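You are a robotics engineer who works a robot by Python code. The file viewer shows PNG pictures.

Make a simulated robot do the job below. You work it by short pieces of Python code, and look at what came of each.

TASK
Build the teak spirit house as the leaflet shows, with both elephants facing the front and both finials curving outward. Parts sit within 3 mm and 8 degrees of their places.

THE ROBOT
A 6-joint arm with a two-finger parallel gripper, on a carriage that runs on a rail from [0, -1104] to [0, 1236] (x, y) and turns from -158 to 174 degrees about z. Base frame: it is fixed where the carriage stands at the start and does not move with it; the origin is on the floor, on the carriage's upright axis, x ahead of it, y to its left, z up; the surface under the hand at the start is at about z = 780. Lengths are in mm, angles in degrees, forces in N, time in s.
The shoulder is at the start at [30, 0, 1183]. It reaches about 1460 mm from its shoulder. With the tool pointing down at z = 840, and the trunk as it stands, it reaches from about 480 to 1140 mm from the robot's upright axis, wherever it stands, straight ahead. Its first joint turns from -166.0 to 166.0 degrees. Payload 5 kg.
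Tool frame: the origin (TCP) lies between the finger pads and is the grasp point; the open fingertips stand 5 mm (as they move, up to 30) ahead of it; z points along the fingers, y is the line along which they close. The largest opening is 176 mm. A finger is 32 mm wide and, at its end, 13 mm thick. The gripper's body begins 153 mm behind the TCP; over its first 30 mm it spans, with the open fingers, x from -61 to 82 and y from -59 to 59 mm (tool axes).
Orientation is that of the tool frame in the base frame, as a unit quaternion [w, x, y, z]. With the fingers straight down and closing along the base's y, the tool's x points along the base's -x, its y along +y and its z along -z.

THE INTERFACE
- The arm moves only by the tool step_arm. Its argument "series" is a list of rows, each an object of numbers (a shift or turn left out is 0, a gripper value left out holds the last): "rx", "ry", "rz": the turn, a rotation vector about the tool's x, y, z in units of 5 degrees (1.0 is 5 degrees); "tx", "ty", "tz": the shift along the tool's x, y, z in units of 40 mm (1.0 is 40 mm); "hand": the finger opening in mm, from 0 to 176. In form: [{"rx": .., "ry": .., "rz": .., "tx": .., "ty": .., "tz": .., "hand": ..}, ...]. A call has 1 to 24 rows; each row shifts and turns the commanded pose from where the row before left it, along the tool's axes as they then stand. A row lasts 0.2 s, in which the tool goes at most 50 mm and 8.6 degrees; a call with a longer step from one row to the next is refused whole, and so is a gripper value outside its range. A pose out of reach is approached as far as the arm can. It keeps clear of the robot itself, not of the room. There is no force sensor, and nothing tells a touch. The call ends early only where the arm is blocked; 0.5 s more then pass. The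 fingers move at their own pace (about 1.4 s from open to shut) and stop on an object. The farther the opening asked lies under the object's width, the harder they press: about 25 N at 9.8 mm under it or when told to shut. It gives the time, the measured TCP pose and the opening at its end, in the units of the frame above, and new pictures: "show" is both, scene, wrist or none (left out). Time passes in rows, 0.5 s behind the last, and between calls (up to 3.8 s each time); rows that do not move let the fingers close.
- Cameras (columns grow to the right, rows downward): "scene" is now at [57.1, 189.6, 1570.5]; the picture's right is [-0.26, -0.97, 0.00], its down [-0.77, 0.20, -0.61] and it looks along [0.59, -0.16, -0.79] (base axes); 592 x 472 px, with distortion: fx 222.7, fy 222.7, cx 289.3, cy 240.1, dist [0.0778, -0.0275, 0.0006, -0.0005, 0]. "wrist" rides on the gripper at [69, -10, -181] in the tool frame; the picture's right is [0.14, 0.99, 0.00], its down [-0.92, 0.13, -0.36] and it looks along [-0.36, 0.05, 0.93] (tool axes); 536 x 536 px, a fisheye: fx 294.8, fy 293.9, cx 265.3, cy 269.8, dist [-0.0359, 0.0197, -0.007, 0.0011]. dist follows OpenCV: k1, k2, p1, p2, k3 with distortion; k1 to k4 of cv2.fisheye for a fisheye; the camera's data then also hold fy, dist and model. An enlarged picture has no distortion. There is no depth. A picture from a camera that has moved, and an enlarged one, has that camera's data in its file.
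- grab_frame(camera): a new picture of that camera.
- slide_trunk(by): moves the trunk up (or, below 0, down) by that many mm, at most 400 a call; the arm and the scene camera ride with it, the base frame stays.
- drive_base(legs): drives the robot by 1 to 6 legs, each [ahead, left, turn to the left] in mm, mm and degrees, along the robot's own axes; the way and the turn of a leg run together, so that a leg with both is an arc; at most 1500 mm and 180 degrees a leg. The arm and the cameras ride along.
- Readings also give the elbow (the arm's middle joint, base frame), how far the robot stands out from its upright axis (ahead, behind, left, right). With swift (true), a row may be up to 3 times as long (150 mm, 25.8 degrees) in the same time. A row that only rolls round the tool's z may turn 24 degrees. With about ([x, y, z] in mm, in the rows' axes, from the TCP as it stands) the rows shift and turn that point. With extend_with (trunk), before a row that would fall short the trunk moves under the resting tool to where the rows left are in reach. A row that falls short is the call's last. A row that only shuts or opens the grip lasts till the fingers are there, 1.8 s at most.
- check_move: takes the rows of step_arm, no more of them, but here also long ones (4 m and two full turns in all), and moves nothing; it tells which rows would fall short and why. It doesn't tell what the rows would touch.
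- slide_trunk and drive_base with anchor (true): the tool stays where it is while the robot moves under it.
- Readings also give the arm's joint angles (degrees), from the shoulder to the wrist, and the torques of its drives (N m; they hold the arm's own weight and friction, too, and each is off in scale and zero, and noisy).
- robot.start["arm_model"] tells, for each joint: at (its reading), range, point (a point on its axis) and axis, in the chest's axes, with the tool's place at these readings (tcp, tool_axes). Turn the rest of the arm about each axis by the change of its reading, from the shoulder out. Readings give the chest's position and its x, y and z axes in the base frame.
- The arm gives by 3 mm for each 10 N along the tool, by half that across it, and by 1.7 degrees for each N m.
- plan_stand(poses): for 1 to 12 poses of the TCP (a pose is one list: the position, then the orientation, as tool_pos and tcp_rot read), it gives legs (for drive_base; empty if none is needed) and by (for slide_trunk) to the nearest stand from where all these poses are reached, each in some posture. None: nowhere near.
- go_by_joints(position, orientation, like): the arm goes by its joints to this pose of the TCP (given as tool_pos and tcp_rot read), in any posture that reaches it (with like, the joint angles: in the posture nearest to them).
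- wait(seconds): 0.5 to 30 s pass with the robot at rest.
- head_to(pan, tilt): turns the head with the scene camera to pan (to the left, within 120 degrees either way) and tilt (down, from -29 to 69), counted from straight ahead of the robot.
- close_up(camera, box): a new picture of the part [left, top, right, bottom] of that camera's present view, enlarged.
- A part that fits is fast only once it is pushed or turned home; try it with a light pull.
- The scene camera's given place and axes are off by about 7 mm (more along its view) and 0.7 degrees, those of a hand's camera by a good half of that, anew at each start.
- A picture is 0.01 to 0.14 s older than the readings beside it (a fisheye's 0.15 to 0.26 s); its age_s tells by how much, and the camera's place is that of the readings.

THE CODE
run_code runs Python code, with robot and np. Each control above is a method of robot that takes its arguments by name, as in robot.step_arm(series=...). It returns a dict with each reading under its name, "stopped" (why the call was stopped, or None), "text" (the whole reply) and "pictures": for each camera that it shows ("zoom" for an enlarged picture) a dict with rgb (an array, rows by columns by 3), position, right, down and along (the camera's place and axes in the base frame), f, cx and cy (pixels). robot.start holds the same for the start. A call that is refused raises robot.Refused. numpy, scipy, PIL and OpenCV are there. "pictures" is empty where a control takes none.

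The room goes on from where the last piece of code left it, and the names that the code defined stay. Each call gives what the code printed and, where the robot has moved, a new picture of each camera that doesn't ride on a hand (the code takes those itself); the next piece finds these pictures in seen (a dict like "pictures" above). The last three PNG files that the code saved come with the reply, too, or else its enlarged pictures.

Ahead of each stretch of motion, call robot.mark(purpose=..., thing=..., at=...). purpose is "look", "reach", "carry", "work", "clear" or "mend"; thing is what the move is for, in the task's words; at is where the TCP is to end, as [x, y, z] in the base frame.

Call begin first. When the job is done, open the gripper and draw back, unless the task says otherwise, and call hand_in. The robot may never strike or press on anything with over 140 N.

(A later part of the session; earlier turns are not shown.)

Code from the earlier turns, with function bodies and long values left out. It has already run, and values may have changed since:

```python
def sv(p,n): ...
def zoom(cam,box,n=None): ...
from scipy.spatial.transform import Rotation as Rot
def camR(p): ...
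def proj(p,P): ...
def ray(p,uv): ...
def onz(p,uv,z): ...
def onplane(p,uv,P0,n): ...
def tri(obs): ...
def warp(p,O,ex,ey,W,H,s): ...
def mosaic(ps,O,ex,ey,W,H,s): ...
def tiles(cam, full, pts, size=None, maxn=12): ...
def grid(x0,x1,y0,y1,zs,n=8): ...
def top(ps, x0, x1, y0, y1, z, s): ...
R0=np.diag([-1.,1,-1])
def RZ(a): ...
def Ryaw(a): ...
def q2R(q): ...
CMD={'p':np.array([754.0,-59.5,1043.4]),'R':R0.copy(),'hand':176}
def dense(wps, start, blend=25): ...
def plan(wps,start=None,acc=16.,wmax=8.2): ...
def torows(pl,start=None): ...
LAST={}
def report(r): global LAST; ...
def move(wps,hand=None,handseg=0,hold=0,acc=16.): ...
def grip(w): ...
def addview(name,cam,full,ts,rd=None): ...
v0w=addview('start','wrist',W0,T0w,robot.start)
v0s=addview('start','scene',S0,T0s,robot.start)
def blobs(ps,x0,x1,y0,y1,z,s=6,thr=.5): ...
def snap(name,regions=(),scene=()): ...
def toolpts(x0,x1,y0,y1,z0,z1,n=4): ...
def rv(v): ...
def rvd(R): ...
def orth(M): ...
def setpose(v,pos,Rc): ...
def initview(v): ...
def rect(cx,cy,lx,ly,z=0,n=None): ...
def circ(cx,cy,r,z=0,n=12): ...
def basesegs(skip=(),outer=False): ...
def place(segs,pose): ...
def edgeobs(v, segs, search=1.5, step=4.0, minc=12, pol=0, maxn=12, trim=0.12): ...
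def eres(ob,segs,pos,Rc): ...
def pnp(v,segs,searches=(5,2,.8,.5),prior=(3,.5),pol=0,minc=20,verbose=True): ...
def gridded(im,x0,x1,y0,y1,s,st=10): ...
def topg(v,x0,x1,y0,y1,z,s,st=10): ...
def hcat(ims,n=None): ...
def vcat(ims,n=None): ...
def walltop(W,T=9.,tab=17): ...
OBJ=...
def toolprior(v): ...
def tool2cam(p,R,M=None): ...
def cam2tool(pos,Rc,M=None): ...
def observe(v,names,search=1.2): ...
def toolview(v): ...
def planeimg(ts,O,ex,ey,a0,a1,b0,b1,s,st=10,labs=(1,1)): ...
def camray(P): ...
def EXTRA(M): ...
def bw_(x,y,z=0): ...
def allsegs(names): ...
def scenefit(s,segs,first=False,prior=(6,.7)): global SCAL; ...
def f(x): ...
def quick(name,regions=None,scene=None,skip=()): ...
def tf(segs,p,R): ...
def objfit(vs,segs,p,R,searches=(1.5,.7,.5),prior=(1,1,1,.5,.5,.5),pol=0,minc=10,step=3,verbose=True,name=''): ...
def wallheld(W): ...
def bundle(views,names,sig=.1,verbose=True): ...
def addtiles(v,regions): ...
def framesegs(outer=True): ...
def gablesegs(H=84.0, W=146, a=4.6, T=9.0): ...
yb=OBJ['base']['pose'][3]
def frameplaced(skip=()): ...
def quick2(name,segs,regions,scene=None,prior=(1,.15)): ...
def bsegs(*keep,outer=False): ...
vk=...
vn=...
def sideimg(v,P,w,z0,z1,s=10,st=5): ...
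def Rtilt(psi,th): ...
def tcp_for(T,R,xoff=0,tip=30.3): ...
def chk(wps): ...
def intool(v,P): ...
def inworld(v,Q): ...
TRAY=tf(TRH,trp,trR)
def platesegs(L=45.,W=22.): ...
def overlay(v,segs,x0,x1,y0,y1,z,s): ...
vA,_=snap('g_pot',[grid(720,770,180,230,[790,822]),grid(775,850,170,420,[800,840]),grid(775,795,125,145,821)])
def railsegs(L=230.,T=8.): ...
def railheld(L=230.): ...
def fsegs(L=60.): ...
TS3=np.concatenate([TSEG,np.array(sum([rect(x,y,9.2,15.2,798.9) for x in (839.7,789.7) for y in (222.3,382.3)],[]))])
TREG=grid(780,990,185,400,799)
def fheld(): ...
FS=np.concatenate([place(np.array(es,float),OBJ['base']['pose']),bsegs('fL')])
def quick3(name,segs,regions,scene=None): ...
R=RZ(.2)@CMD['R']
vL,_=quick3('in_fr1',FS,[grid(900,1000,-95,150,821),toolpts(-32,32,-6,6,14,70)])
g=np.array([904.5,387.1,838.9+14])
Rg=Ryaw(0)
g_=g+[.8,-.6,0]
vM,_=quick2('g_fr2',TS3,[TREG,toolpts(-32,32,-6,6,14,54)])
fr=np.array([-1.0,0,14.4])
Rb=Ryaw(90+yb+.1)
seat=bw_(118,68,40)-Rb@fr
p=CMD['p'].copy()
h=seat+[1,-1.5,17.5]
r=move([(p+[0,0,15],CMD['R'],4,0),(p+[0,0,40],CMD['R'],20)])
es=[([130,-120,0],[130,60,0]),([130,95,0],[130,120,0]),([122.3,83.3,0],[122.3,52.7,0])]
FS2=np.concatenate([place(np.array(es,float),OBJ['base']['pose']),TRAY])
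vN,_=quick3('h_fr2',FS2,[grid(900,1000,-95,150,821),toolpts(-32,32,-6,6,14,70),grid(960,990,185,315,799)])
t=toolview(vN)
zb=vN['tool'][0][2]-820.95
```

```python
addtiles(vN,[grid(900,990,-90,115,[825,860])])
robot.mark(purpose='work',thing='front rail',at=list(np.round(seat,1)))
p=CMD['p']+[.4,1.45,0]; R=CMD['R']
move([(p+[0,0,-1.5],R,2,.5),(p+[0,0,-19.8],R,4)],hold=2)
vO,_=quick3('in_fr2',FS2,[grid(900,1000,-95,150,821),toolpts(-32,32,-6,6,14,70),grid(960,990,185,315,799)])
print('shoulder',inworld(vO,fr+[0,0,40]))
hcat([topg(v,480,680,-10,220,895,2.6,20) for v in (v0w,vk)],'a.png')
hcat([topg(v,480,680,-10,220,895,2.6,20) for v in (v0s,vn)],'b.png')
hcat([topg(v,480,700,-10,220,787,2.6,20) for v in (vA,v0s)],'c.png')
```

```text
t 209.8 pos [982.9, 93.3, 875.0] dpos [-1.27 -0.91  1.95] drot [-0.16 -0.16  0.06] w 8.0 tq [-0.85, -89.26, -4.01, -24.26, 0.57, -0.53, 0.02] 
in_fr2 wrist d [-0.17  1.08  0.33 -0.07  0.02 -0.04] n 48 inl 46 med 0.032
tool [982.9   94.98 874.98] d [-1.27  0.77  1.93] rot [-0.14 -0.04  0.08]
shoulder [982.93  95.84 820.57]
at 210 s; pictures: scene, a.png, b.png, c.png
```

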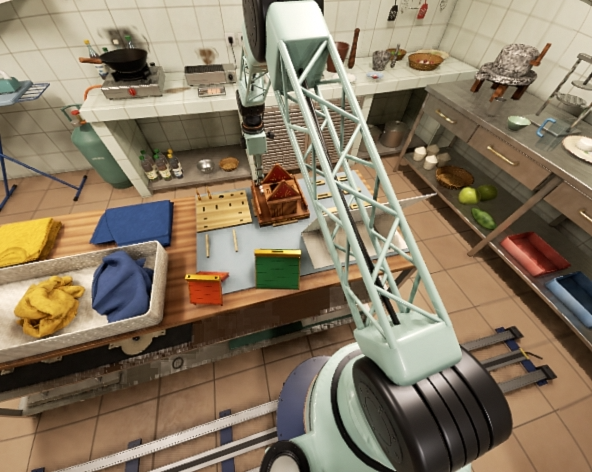

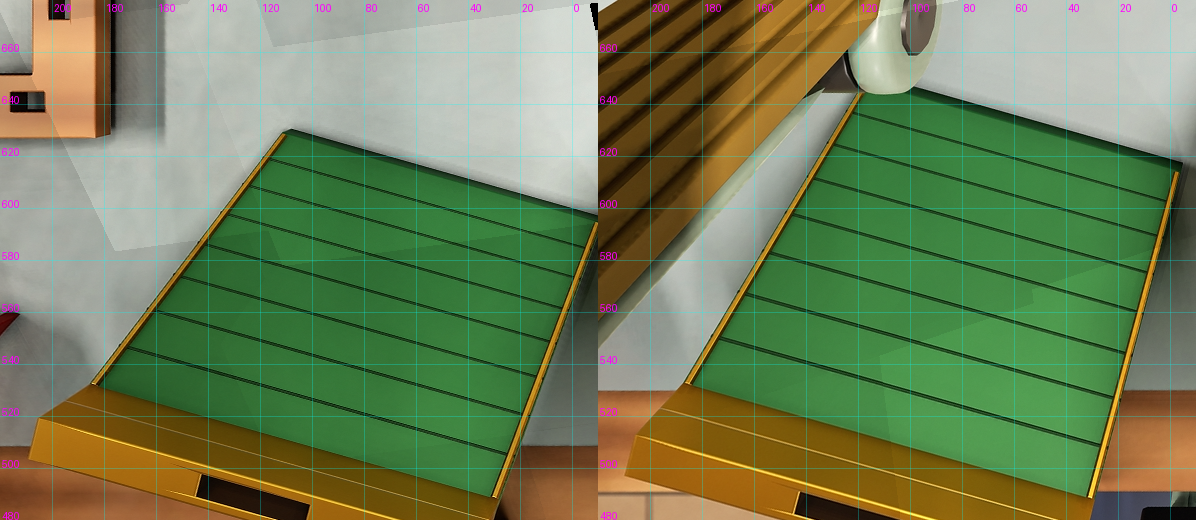

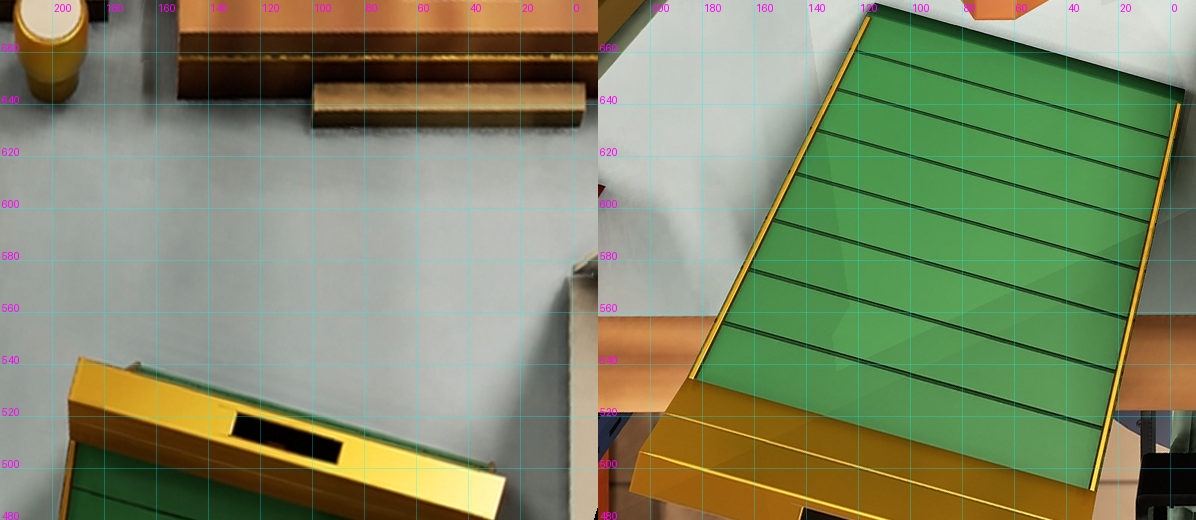

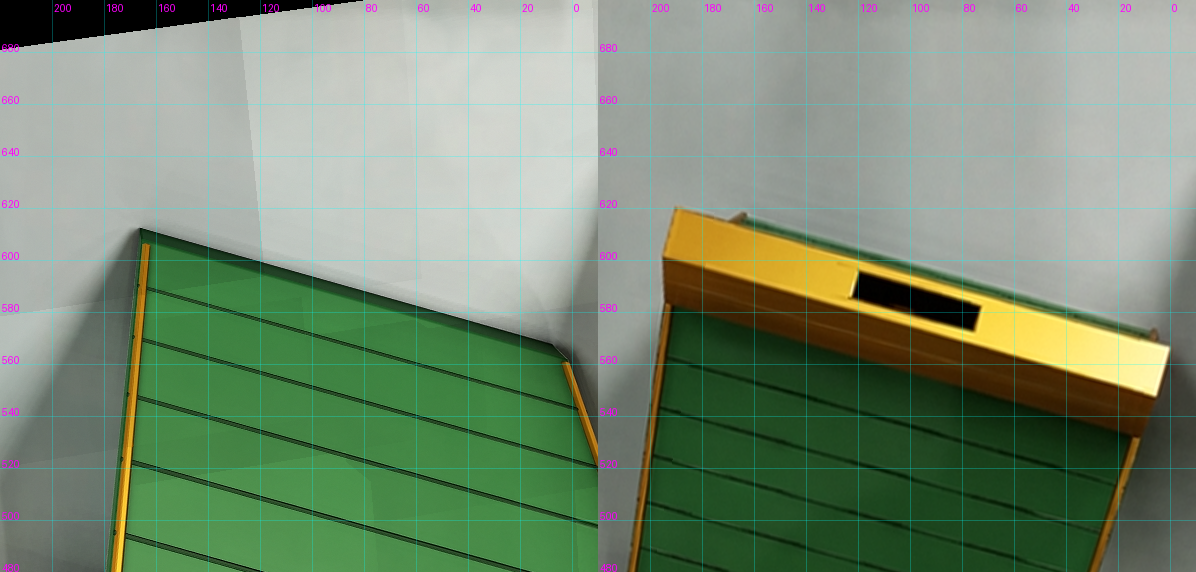

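```python
S=robot.grab_frame(camera='scene')['pictures']['scene']
sG=addview('roofs','scene',S,tiles('scene',S,grid(400,620,0,220,[787,915]))+tiles('scene',S,grid(430,640,300,470,[787,880]))+tiles('scene',S,grid(740,990,-90,420,[800])),LAST); initview(sG)
scenefit(sG,np.concatenate([TS3,place(np.array(rect(0,0,260,240)),OBJ['base']['pose'])]),prior=(1,.1))
GR=np.array(rect(0,0,165,16)+rect(0,0,41,9.5))
gp,gR=objfit([v0w,vk,vn,v0s,sG],GR,[498.7,112,914],RZ(74.5),searches=(2,1.2,.6),prior=(3,3,3,3,1,1),name='green')
print(Rot.from_matrix(gR).as_euler('ZYX',degrees=True))
def locimg(v,p,R,O,ex,ey,*a,**k): return planeimg(v['tiles'],p+R@np.array(O,float),R@np.array(ex,float),R@np.array(ey,float),*a,**k)
hcat([locimg(v,gp,gR,[0,0,0],[0,1,0],[1,0,0],-25,25,-95,95,4,10) for v in (v0w,vk,vn,v0s,sG)],'a.png')
hcat([locimg(v,gp,gR,[82.5,0,0],[0,1,0],[0,0,-1],-100,100,-10,140,3.2,10) for v in (sG,vn)],'b.png')
vcat([locimg(v,gp,gR,[0,-8,0],[1,0,0],[0,0,-1],-95,95,-5,40,6,5) for v in (v0w,vk,vn)]+[locimg(sG,gp,gR,[0,8,0],[1,0,0],[0,0,-1],-95,95,-5,40,6,5)],'c.png')
```

```text
roofs scene d [-1.23 -1.48  6.49  0.06  0.16  0.03] n 119 inl 73 med 0.13
green p [498.87 111.82 913.64] rot [-0.39 -1.87 -0.31] n 230 inl 174 sd [0.03 0.04 0.03 0.07 0.17 0.06]
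[74.19 -0.13 -1.91]
at 210 s; pictures: a.png, b.png, c.png
```

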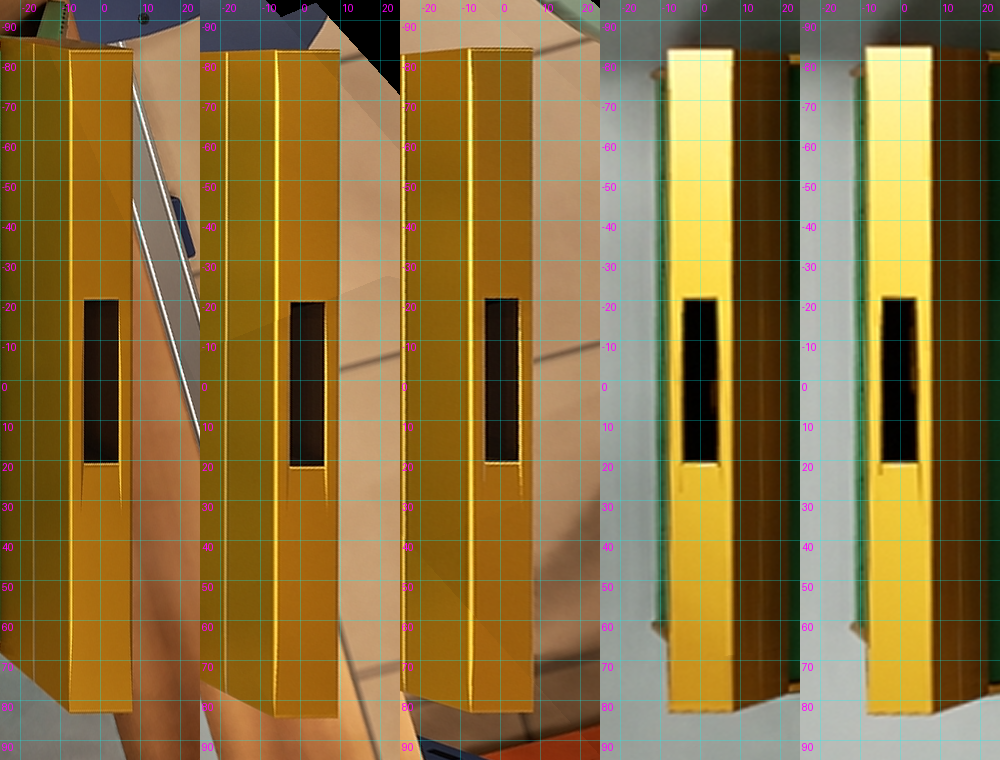

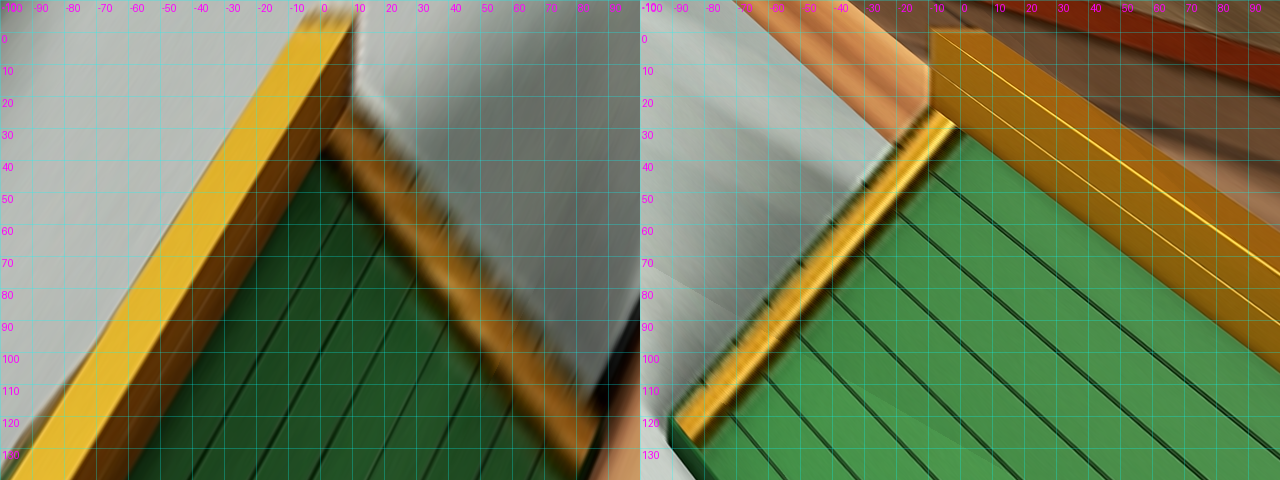

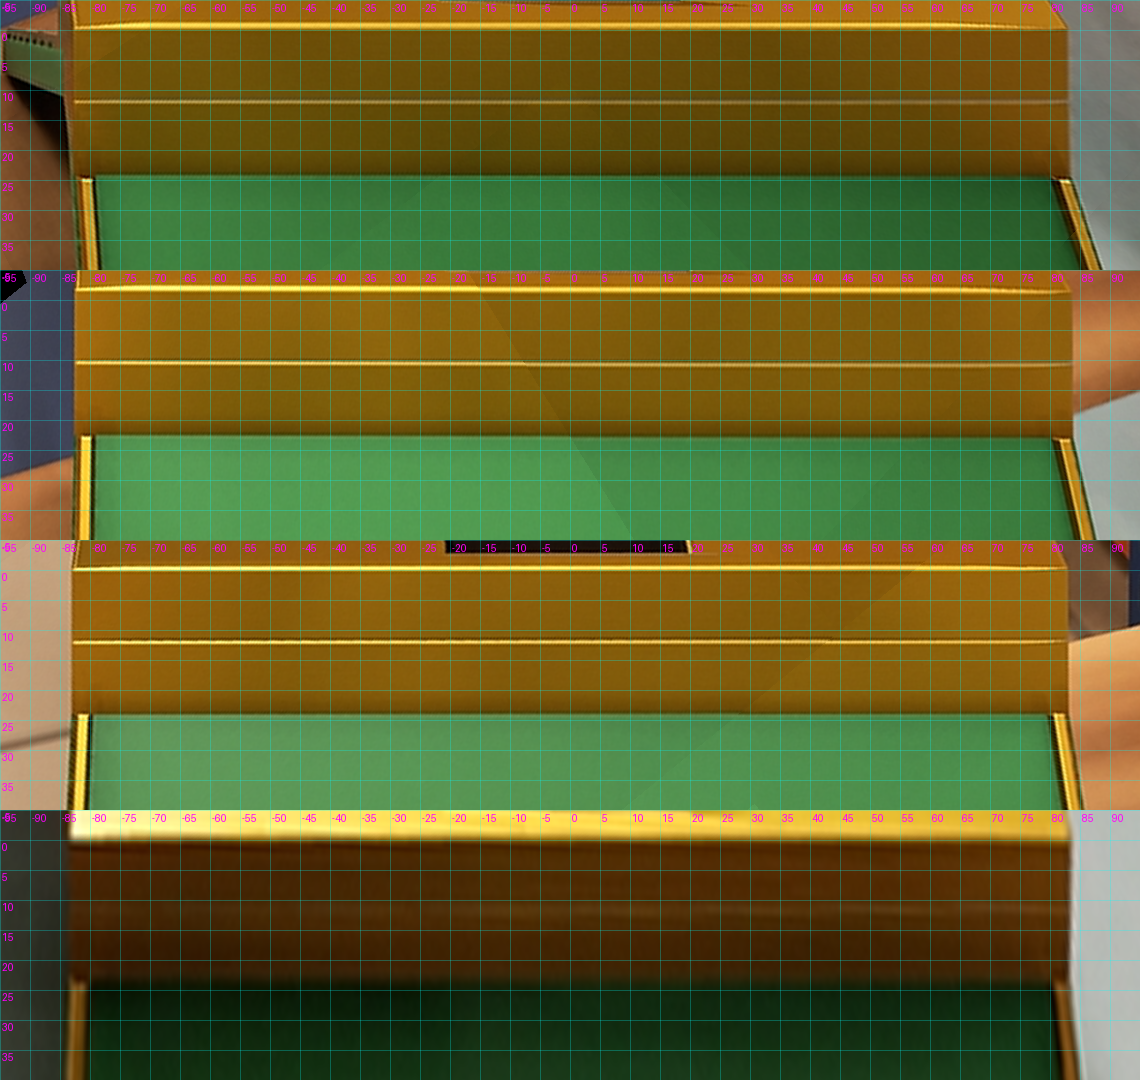

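```python
Rg=gR@R0; g=gp+gR@[0,0,11.3]
p=CMD['p'].copy()
wps=[(p+[0,0,55],CMD['R'],30,15),([900,190,975],Ryaw(87),48,60),([600,160,1000],Ryaw(78),48,50),(g+gR@[0,0,62],Rg,48,25),(g,Rg,18)]
chk(wps+[(g+[10,20,130],Rg),([640,120,1172],Ryaw(20)),(bw_(-55,0,351),Ryaw(0)),(bw_(-55,0,235),Ryaw(0))])
```

```text
every row is in reach
at 210 s; pictures: scene
```

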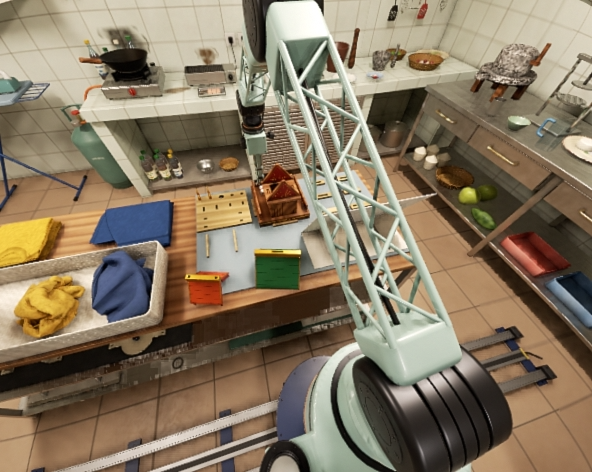

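```python
robot.mark(purpose='clear',thing='front rail',at=[round(p[0],1),round(p[1],1),928])
grip(22)
robot.mark(purpose='reach',thing='green roof',at=list(np.round(g,1)))
move(wps,hand=40,handseg=1,hold=2)
vP,_=snap('g_green',[toolpts(-85,85,-10,10,11,35,6),toolpts(-85,85,-90,90,135,140,5),grid(450,640,300,470,[787,880])])
initview(vP); setpose(vP,*tool2cam(*toolprior(vP))); vP['tool']=cam2tool(*vP['pose'])
GR=np.array(rect(0,0,166,16)+rect(0,0,41,8.8))
t=toolview(vP); hp,hR=objfit(t,GR,[0,0,11.3],R0,searches=(2.5,1.2,.6,.5),prior=(2,2,2,.3,.3,.5),name='roof in tool')
sv(vP['full'],'a.png'); vcat([planeimg(t['tiles'],[0,0,11.3],[1,0,0],[0,1,0],-95,95,-25,25,6,10),planeimg(t['tiles'],[0,0,135],[1,0,0],[0,1,0],-110,110,-110,110,4,10)],'b.png')
```

```text
t 210.7 pos [984.2, 94.2, 871.3] dpos [ 0.03 -0.01 -1.75] drot [-0.16 -0.16  0.06] w 22.0 tq [-0.38, -95.93, -3.56, -25.87, 0.4, -0.54, -0.08] 
t 215.2 pos [496.3, 110.8, 924.6] dpos [-2.2  -1.1  -0.33] drot [0.06 0.03 0.12] w 40.1 tq [0.21, -53.89, -3.49, -7.7, 0.27, -0.6, -0.04] 
roof in tool p [-0.13 -2.4  11.65] rot [ 0.05 -0.37  0.06] n 53 inl 42 sd [0.05 0.02 0.18 0.29 0.14 0.03]
at 215 s; pictures: scene, a.png, b.png
```

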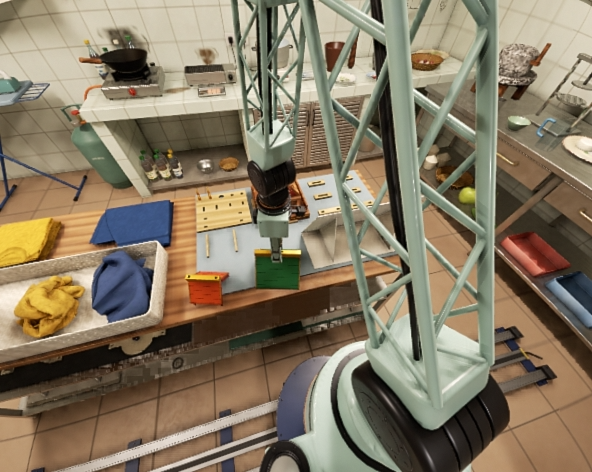

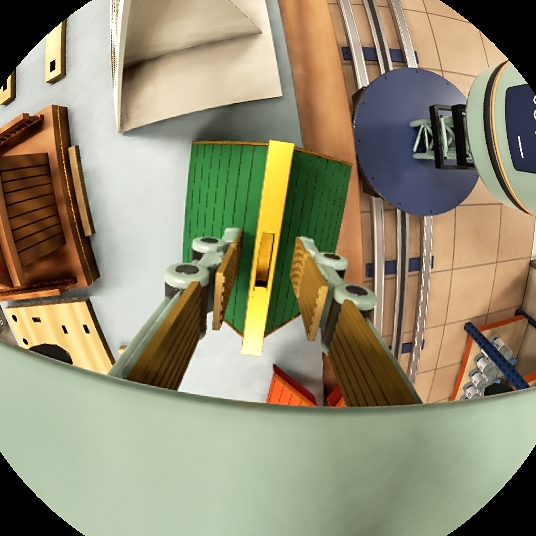

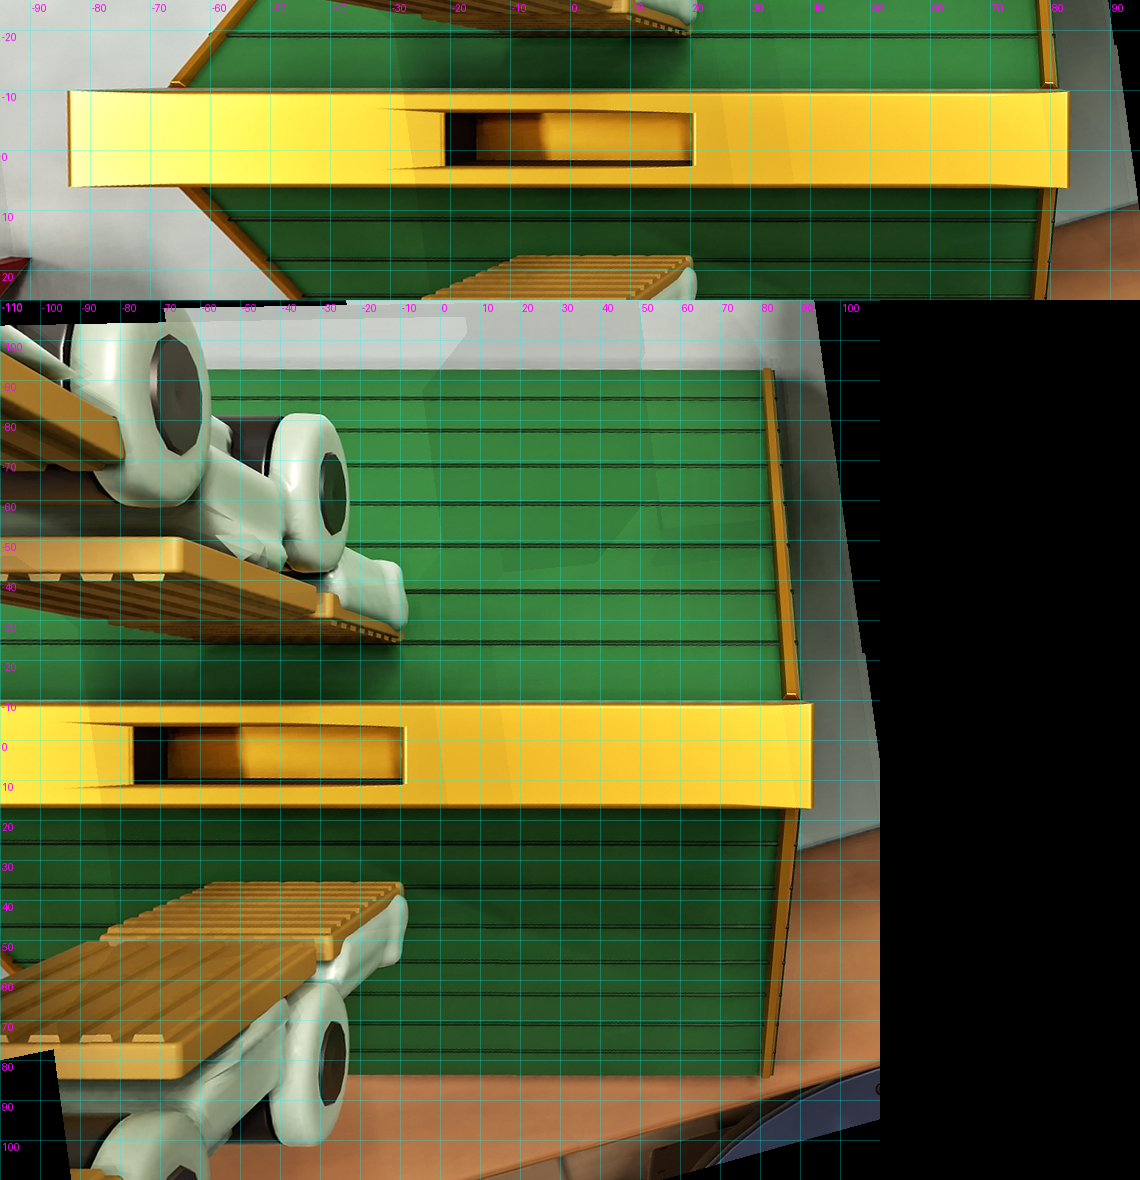

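```python
move([(CMD['p']+CMD['R']@[0,-1.9,0],CMD['R']@rv([1.1,0,0]),4)],hand=28)
grip(0)
gh=np.array([-.2,0,11.4]); Rb=Ryaw(yb-.1)
seat=bw_(-55,0,224+11.4)
robot.mark(purpose='carry',thing='green roof',at=list(np.round(seat,1)))
p=CMD['p'].copy()
r=move([(p+[2,2,25],CMD['R'],12,10),([515,140,1040],Ryaw(72),40)])
assert r['gripper_width']>13
move([([640,125,1178],Ryaw(25),48,60),(seat+[-10,4,118],Rb,48,40),(seat+[0,0,22],Rb,25)],hold=2)
GSEG=np.concatenate([TS3])
vQ,sQ=snap('h_green',[toolpts(-85,85,-10,10,11,35,6),toolpts(-85,85,-90,90,135,140,5),grid(735,1000,-95,150,[821,861]),TREG,grid(735,985,-250,-160,[799])],[grid(720,900,-70,125,[920,1070])])
initview(vQ); setpose(vQ,*tool2cam(*toolprior(vQ))); vQ['tool']=cam2tool(*vQ['pose'])
t=toolview(vQ); hp,hR=objfit(t,GR,gh,R0,searches=(2.5,1.2,.6,.5),prior=(2,2,2,.3,.3,.5),name='roof in tool')
sv(vQ['full'],'a.png'); sv(sQ['tiles'][0],'c.png'); vcat([planeimg(t['tiles'],[0,0,135],[1,0,0],[0,1,0],-110,110,-110,110,4,10)],'b.png')
```

```text
t 216.0 pos [498.0, 110.7, 925.8] dpos [-2.33 -0.68  0.8 ] drot [0.16 0.22 0.13] w 28.1 tq [-1.07, -54.1, -3.7, -7.72, 0.4, -0.67, -0.08] 
t 216.8 pos [498.0, 110.7, 925.7] dpos [-2.33 -0.68  0.7 ] drot [-0.01  0.24  0.19] w 15.9 tq [-0.12, -53.21, -3.93, -8.85, 0.38, -0.62, -0.01] 
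t 218.7 pos [515.1, 139.0, 1041.9] dpos [ 0.1 -1.   1.9] drot [-0.03 -0.16  0.27] w 15.9 tq [0.18, -49.54, -3.66, -17.85, 0.49, -0.36, -0.07] 
t 222.3 pos [806.6, 29.3, 1078.0] dpos [-3.18  2.06 -0.35] drot [-0.11  0.11  0.09] w 15.9 tq [-0.33, -73.87, -3.98, -27.62, 0.41, -0.32, -0.15] 
roof in tool p [-0.31  0.09 11.31] rot [ 0.04 -0.13  0.01] n 55 inl 34 sd [0.05 0.02 0.17 0.29 0.14 0.05]
at 222 s; pictures: scene, a.png, c.png, b.png
```

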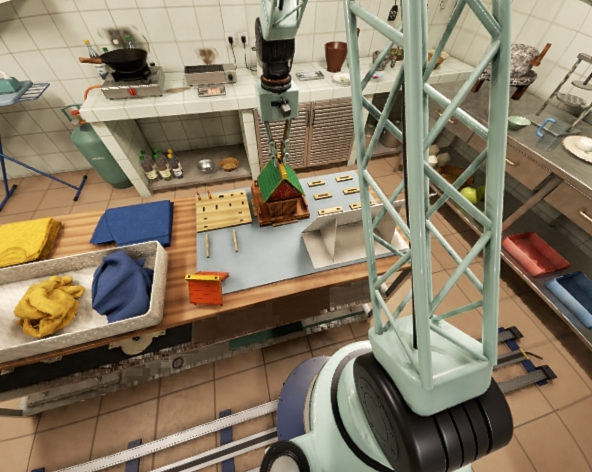

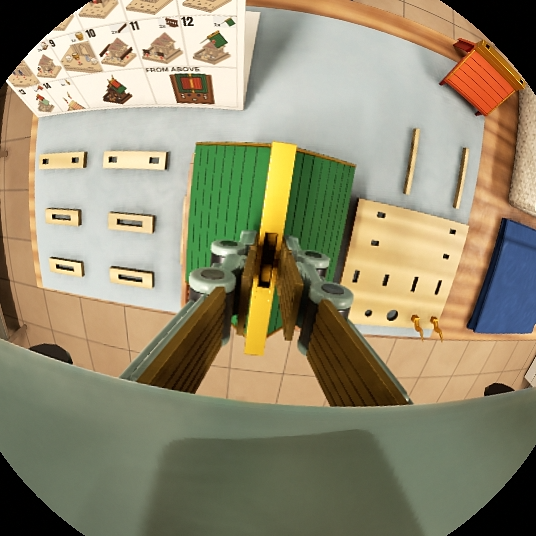

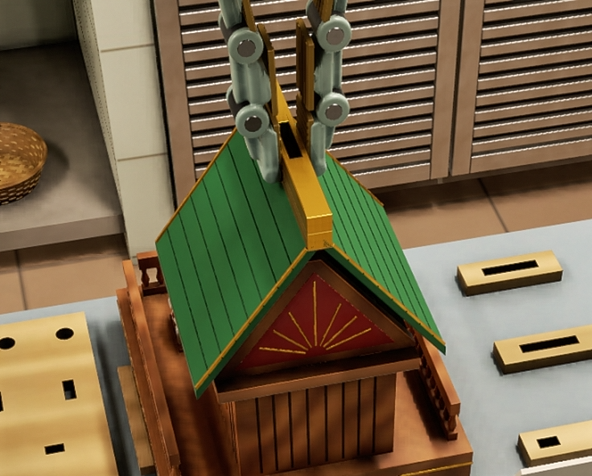

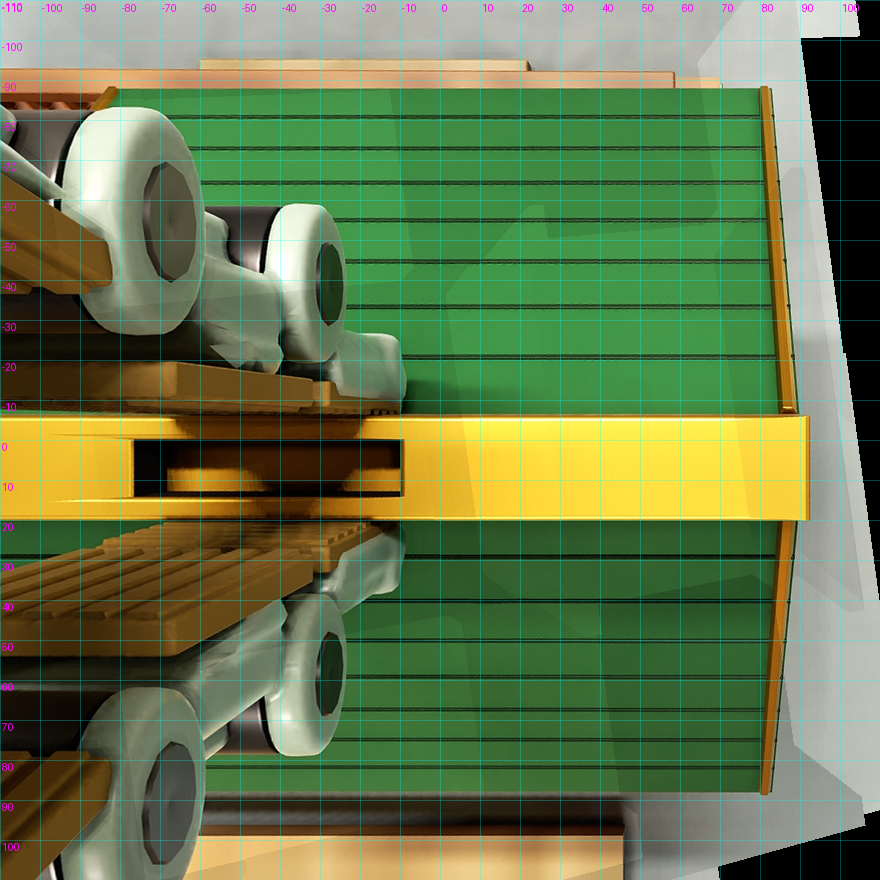

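```python
HOLD=np.array(sum([rect(OBJ[n]['pose'][0],OBJ[n]['pose'][1],10.2,51.2,798.9) for n in ('door','win1')],[])+rect(749.8,-163,10.2,17.2,798.9)+rect(749.8,-243,10.2,17.2,798.9))
TS4=np.concatenate([TS3,np.array(rect(904.6,327.2,31.2,9.2,798.9)+rect(904.6,387.2,31.2,9.2,798.9))])
for segs in (TS4,np.concatenate([TS4,HOLD])):
    setpose(vQ,*tool2cam(*toolprior(vQ))); ob=pnp(vQ,segs,(3,1.5,.8,.6),prior=(1.5,.12),pol=1)
    vQ['tool']=cam2tool(*vQ['pose']); print(vQ['tool'][0]-CMD['p'],rvd(vQ['tool'][1]@CMD['R'].T),'ridge',inworld(vQ,hp),'house',bw_(-55,0))
initview(sQ); scenefit(sQ,np.concatenate([TS4,HOLD,place(np.array(rect(0,0,260,240)),OBJ['base']['pose'])]),prior=(1,.1))
hcat([planeimg(sQ['tiles'],[x,0,0],[0,-1,0],[0,0,-1],-125,70,-1085,-900,3.4,10,labs=(-1,-1)) for x in (724.5,749.8)],'b.png')
```

```text
h_green wrist d [ 0.83  1.74  0.47 -0.13  0.29 -0.  ] n 96 inl 91 med 0.058
[-2.39  2.76  0.27] [-0.2   0.36  0.12] ridge [ 807.63   30.05 1067.3 ] house [809.78  27.24 820.95]
h_green wrist d [ 0.94  1.32  0.23 -0.08  0.3   0.01] n 152 inl 133 med 0.079
[-2.31  2.5   0.03] [-0.15  0.36  0.13] ridge [ 807.71   29.8  1067.07] house [809.78  27.24 820.95]
h_green scene d [-0.01 -1.84  1.45  0.05  0.03  0.08] n 104 inl 66 med 0.155
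at 222 s; pictures: b.png
```

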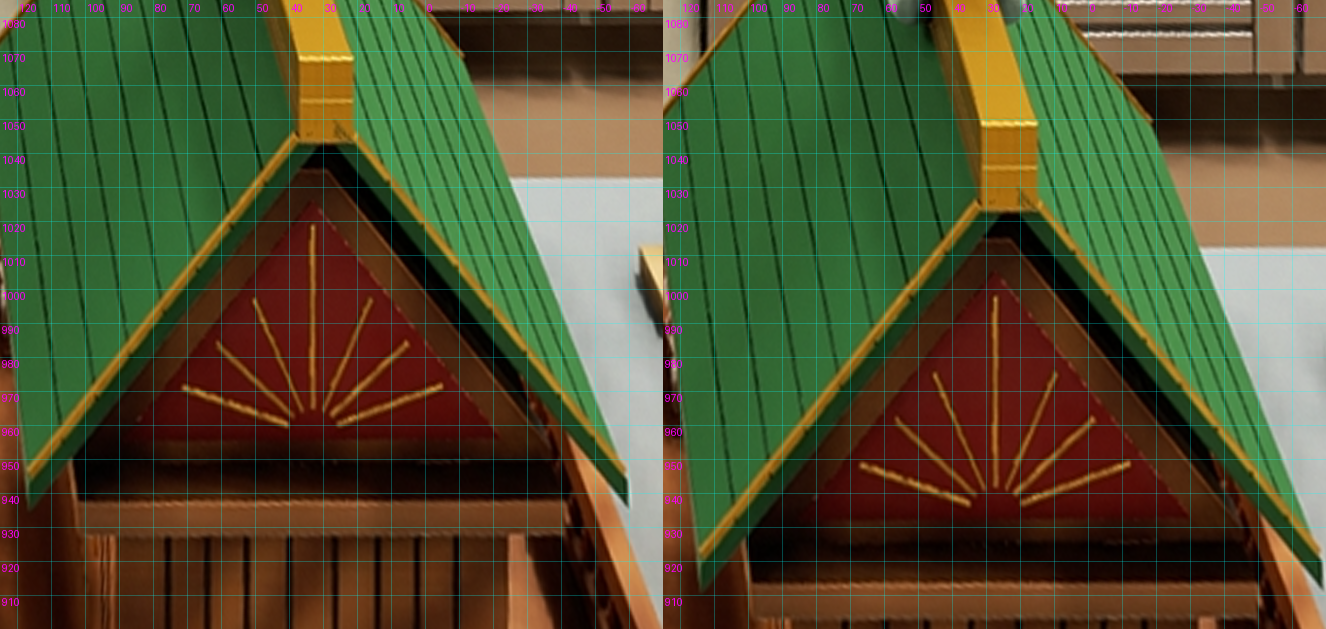

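```python
addtiles(vQ,[grid(450,640,300,470,[787,880])])
robot.mark(purpose='work',thing='green roof',at=list(np.round(seat-[0,0,3],1)))
p=CMD['p']+[2.0,-2.3,0]; R=rv([.12,-.3,-.03])@CMD['R']
move([(p+[0,0,-5],R,4,2),(p+[0,0,-20.5],R,5)],hold=2)
RREG=[TREG,grid(735,985,-250,-160,[799])]; RS=np.concatenate([TS4,HOLD])
def quick4(name,regs=()):
    v,s=snap(name,RREG+list(regs),[grid(720,900,-70,125,[920,1070])]); initview(v); setpose(v,*tool2cam(*toolprior(v)))
    pnp(v,RS,(3,1.5,.8,.6),prior=(1.5,.12),pol=1); v['tool']=cam2tool(*v['pose']); print('tool',v['tool'][0],'d',v['tool'][0]-CMD['p'],rvd(v['tool'][1]@CMD['R'].T))
    initview(s); setpose(s,sQ['pose'][0]+s['nom'][0]-sQ['nom'][0],sQ['pose'][1]); return v,s
vR,sR=quick4('h_green2'); print('ridge',inworld(vR,hp))
hcat([planeimg(sR['tiles'],[x,0,0],[0,-1,0],[0,0,-1],-125,70,-1085,-900,3.4,10,labs=(-1,-1)) for x in (726.8,)],'b.png')
```

```text
t 224.0 pos [809.4, 25.3, 1056.9] dpos [-2.38  0.36 -0.95] drot [-0.01 -0.16  0.24] w 15.9 tq [-1.28, -76.03, -3.52, -26.89, 0.47, -0.35, -0.09] 
h_green2 wrist d [-1.77  0.48  1.17  0.   -0.12 -0.  ] n 157 inl 130 med 0.087
tool [ 809.18   25.86 1058.8 ] d [-2.6   0.92  0.95] [ 0.03 -0.23  0.19]
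ridge [ 809.6    25.98 1047.49]
at 224 s; pictures: scene, b.png
```

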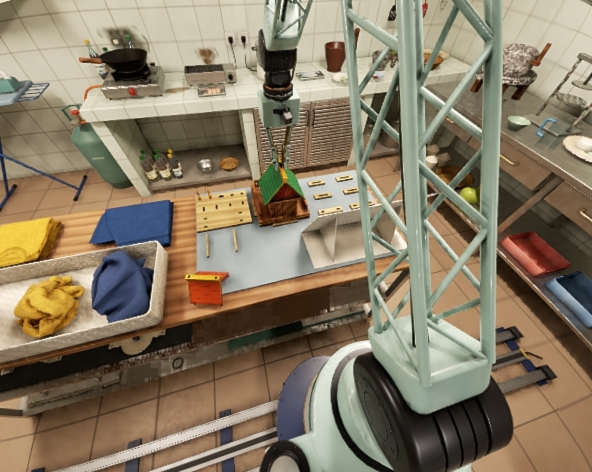

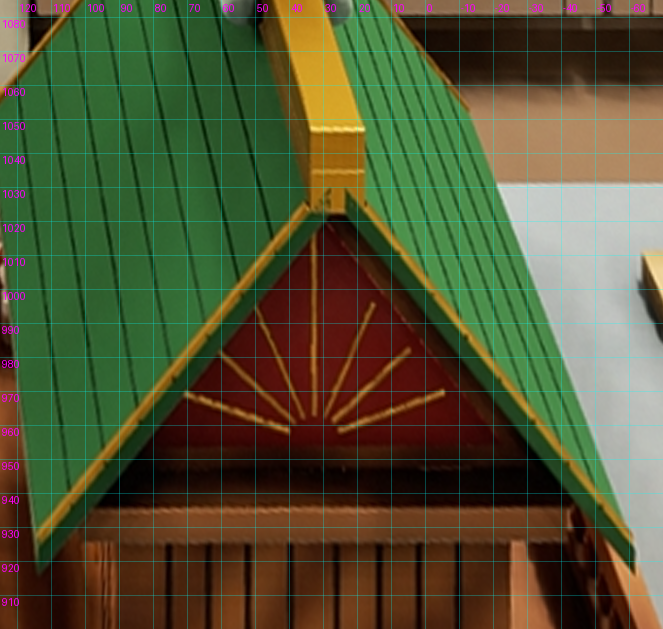

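```python
p=CMD['p']+[.1,1.1,0]; R=rv([0,.12,-.08])@CMD['R']
move([(p+[0,0,-1.5],R,2,.5),(p+[0,0,-7.5],R,2.5)],hold=2)
vS,sS=quick4('in_green',[toolpts(-85,85,-10,10,11,35,6)]); 
t=toolview(vS); hp2,hR2=objfit(t,GR,hp,hR,searches=(1.2,.6,.5),prior=(2,2,2,.3,.3,.5),name='roof in tool'); print('ridge',inworld(vS,hp2))
hcat([planeimg(sS['tiles'],[x,0,0],[0,-1,0],[0,0,-1],-125,70,-1085,-900,3.4,10,labs=(-1,-1)) for x in (726.8,)],'b.png')
```

```text
t 225.2 pos [811.0, 25.9, 1053.7] dpos [-0.88 -0.14  3.35] drot [ 0.11 -0.05  0.32] w 15.9 tq [0.07, -68.78, -3.7, -22.13, 0.23, -0.63, -0.09] 
in_green wrist d [ 0.31  1.32  0.95 -0.08  0.18  0.09] n 157 inl 144 med 0.084
tool [ 810.87   27.61 1053.98] d [-1.01  1.57  3.63] [-0.02  0.12  0.34]
roof in tool p [-0.32  0.16 11.29] rot [ 0.04 -0.01  0.03] n 56 inl 36 sd [0.05 0.02 0.19 0.29 0.15 0.05]
ridge [ 811.2    27.79 1042.69]
at 225 s; pictures: scene, b.png
```

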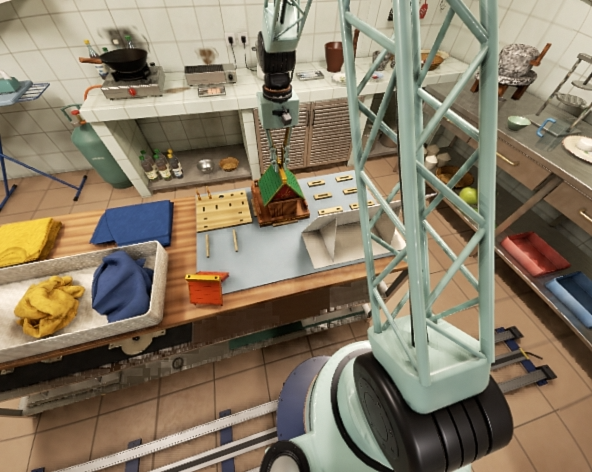

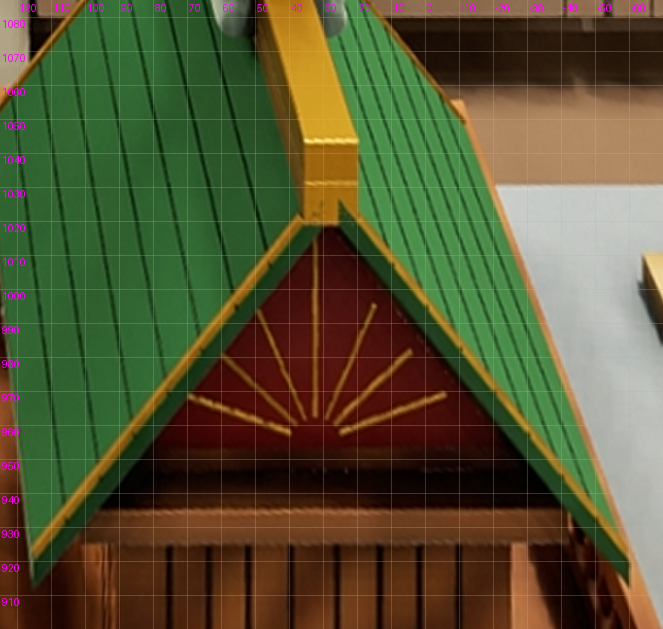

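```python
move([(CMD['p']+[0,0,2.6],CMD['R'],2.5)],hold=2)
vT,sT=quick4('in_green2',[toolpts(-85,85,-10,10,11,35,6)]); 
t=toolview(vT); hp2,hR2=objfit(t,GR,hp,hR,searches=(1.2,.6,.5),prior=(2,2,2,.3,.3,.5),name='roof in tool'); print('ridge',inworld(vT,hp2))
hcat([planeimg(s['tiles'],[726.8,0,0],[0,-1,0],[0,0,-1],-60,5,-1055,-950,7,5,labs=(-1,-1)) for s in (sR,sS,sT)],'b.png')
```

```text
t 226.2 pos [810.9, 25.8, 1053.7] dpos [-0.98 -0.24  0.75] drot [ 0.11 -0.05  0.2 ] w 15.9 tq [-0.74, -73.81, -3.89, -25.99, 0.26, -0.35, -0.11] 
in_green2 wrist d [-0.27  1.16  0.03 -0.06  0.08  0.06] n 157 inl 148 med 0.08
tool [ 810.56   27.44 1054.05] d [-1.32  1.4   1.11] [-0.01  0.01  0.26]
roof in tool p [-0.32  0.16 11.29] rot [ 0.03 -0.03  0.02] n 56 inl 35 sd [0.05 0.02 0.18 0.29 0.15 0.05]
ridge [ 810.91   27.63 1042.77]
at 226 s; pictures: scene, b.png
```

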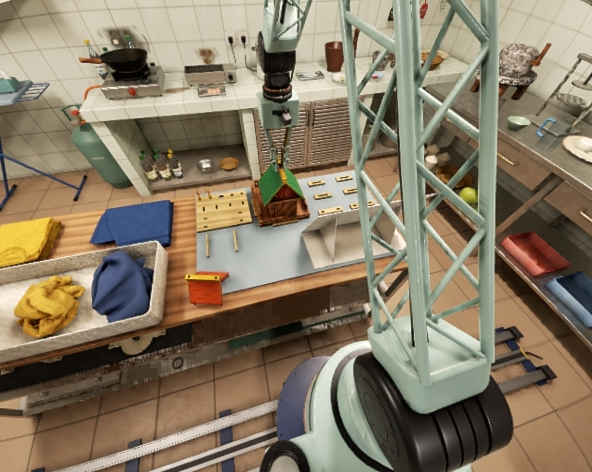

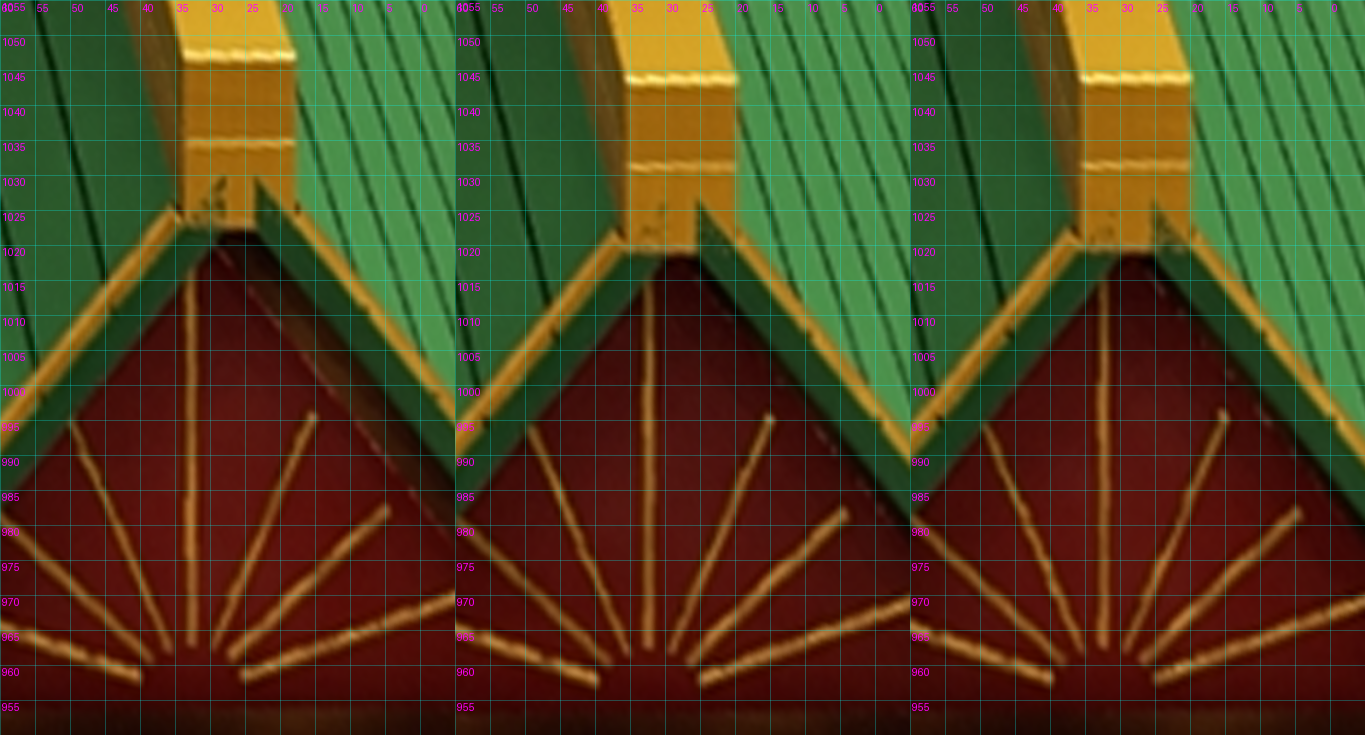

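```python
p=CMD['p'].copy()
move([(p+[0,0,1.6],CMD['R'],1.6,0),(p+[-1.1,0,1.6],CMD['R'],1.5,0),(p+[-1.1,0,-1],CMD['R'],1.5)],hold=2)
vT,sT=quick4('in_green3',[toolpts(-85,85,-10,10,11,35,6),grid(450,640,300,470,[787,880])]); 
t=toolview(vT); hp2,hR2=objfit(t,GR,hp,hR,searches=(1.2,.6,.5),prior=(2,2,2,.3,.3,.5),name='roof in tool'); GP=inworld(vT,hp2); print('ridge',GP)
hcat([topg(v,450,620,310,480,880,3.5,10) for v in (v0w,vQ)],'a.png'); hcat([topg(v,450,620,310,480,880,3.5,10) for v in (v0s,sG)],'b.png')
```

```text
t 227.5 pos [809.2, 27.1, 1053.1] dpos [-1.58  1.06  1.15] drot [ 0.11 -0.05  0.32] w 15.9 tq [-0.44, -71.7, -4.3, -23.7, 0.42, -0.54, 0.0] 
in_green3 wrist d [-0.82  0.45  1.01 -0.    0.06  0.05] n 157 inl 143 med 0.06
tool [ 809.05   27.15 1053.99] d [-1.73  1.11  2.04] [ 0.02 -0.    0.3 ]
roof in tool p [-0.31  0.17 11.35] rot [ 0.05 -0.02  0.04] n 55 inl 34 sd [0.05 0.03 0.21 0.29 0.17 0.06]
ridge [ 809.39   27.35 1042.64]
at 228 s; pictures: scene, a.png, b.png
```

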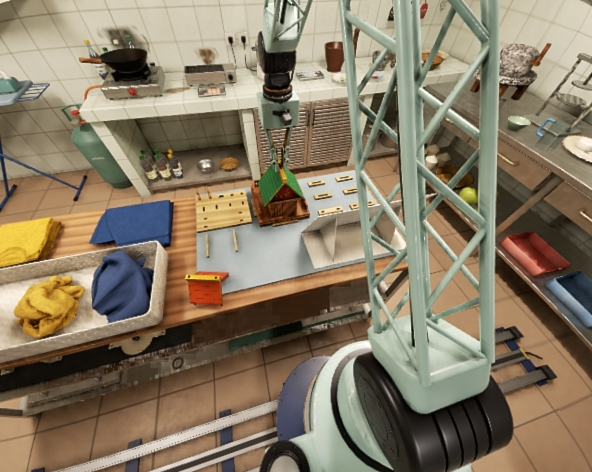

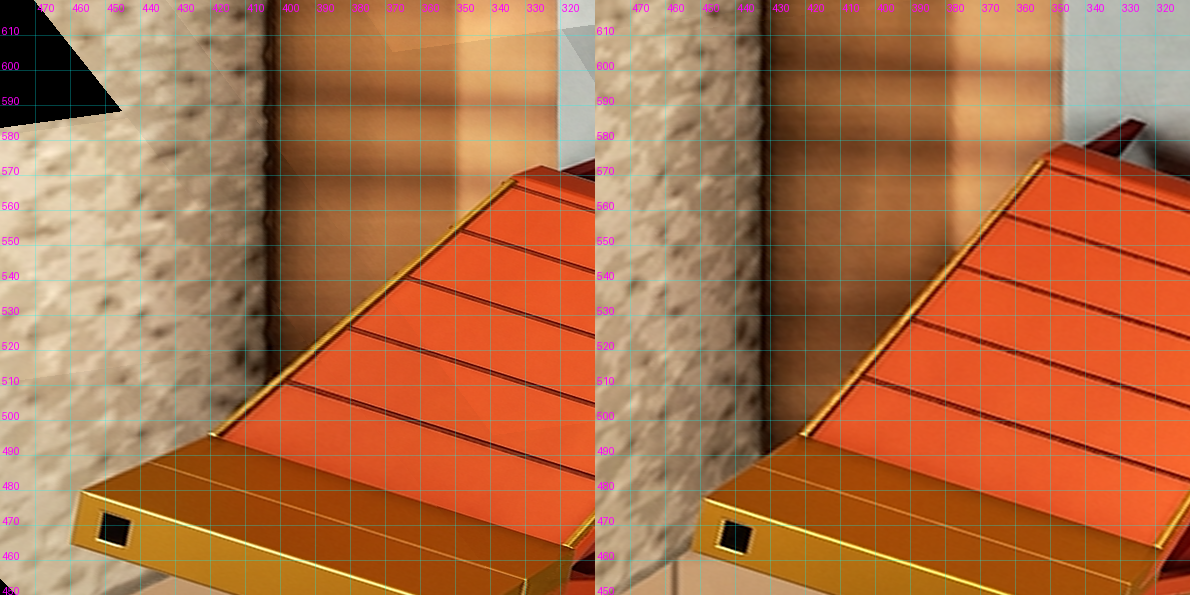

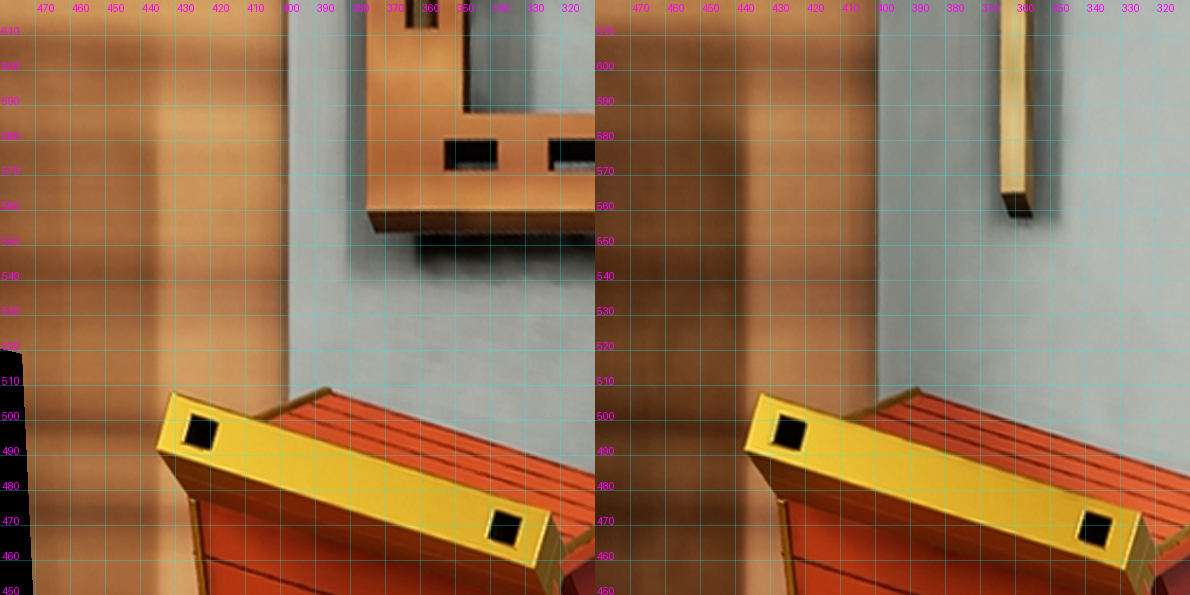

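```python
RR=np.array(rect(0,0,110,16)+rect(44,0,8.6,8.6)+rect(-44,0,8.6,8.6)+[([-55,-8,-12],[55,-8,-12]),([-55,-8,-24],[55,-8,-24])])
rp,rR=objfit([v0w,vQ,vT,v0s,sG],RR[:12],[469.4,373.2,901.7],RZ(72.7)@rv([-3.5,0,0]),searches=(2,1.2,.6),prior=(3,3,3,3,1,1),name='red')
print(Rot.from_matrix(rR).as_euler('ZYX',degrees=True))
hcat([locimg(v,rp,rR,[0,0,0],[0,1,0],[1,0,0],-20,20,-65,65,5,10) for v in (v0w,vQ,vT,sG)],'a.png')
hcat([locimg(v,rp,rR,[-55,0,0],[0,1,0],[0,0,-1],-80,80,-10,130,3.6,10) for v in (v0w,vQ)],'b.png')
hcat([locimg(v,rp,rR,[-55,0,0],[0,1,0],[0,0,-1],-80,80,-10,130,3.6,10) for v in (vP,sG)],'c.png')
```

```text
red p [469.13 373.32 901.76] rot [-0.21 -0.52 -0.22] n 233 inl 162 sd [0.04 0.06 0.04 0.07 0.17 0.07]
[72.48  0.05 -4.06]
at 228 s; pictures: a.png, b.png, c.png
```

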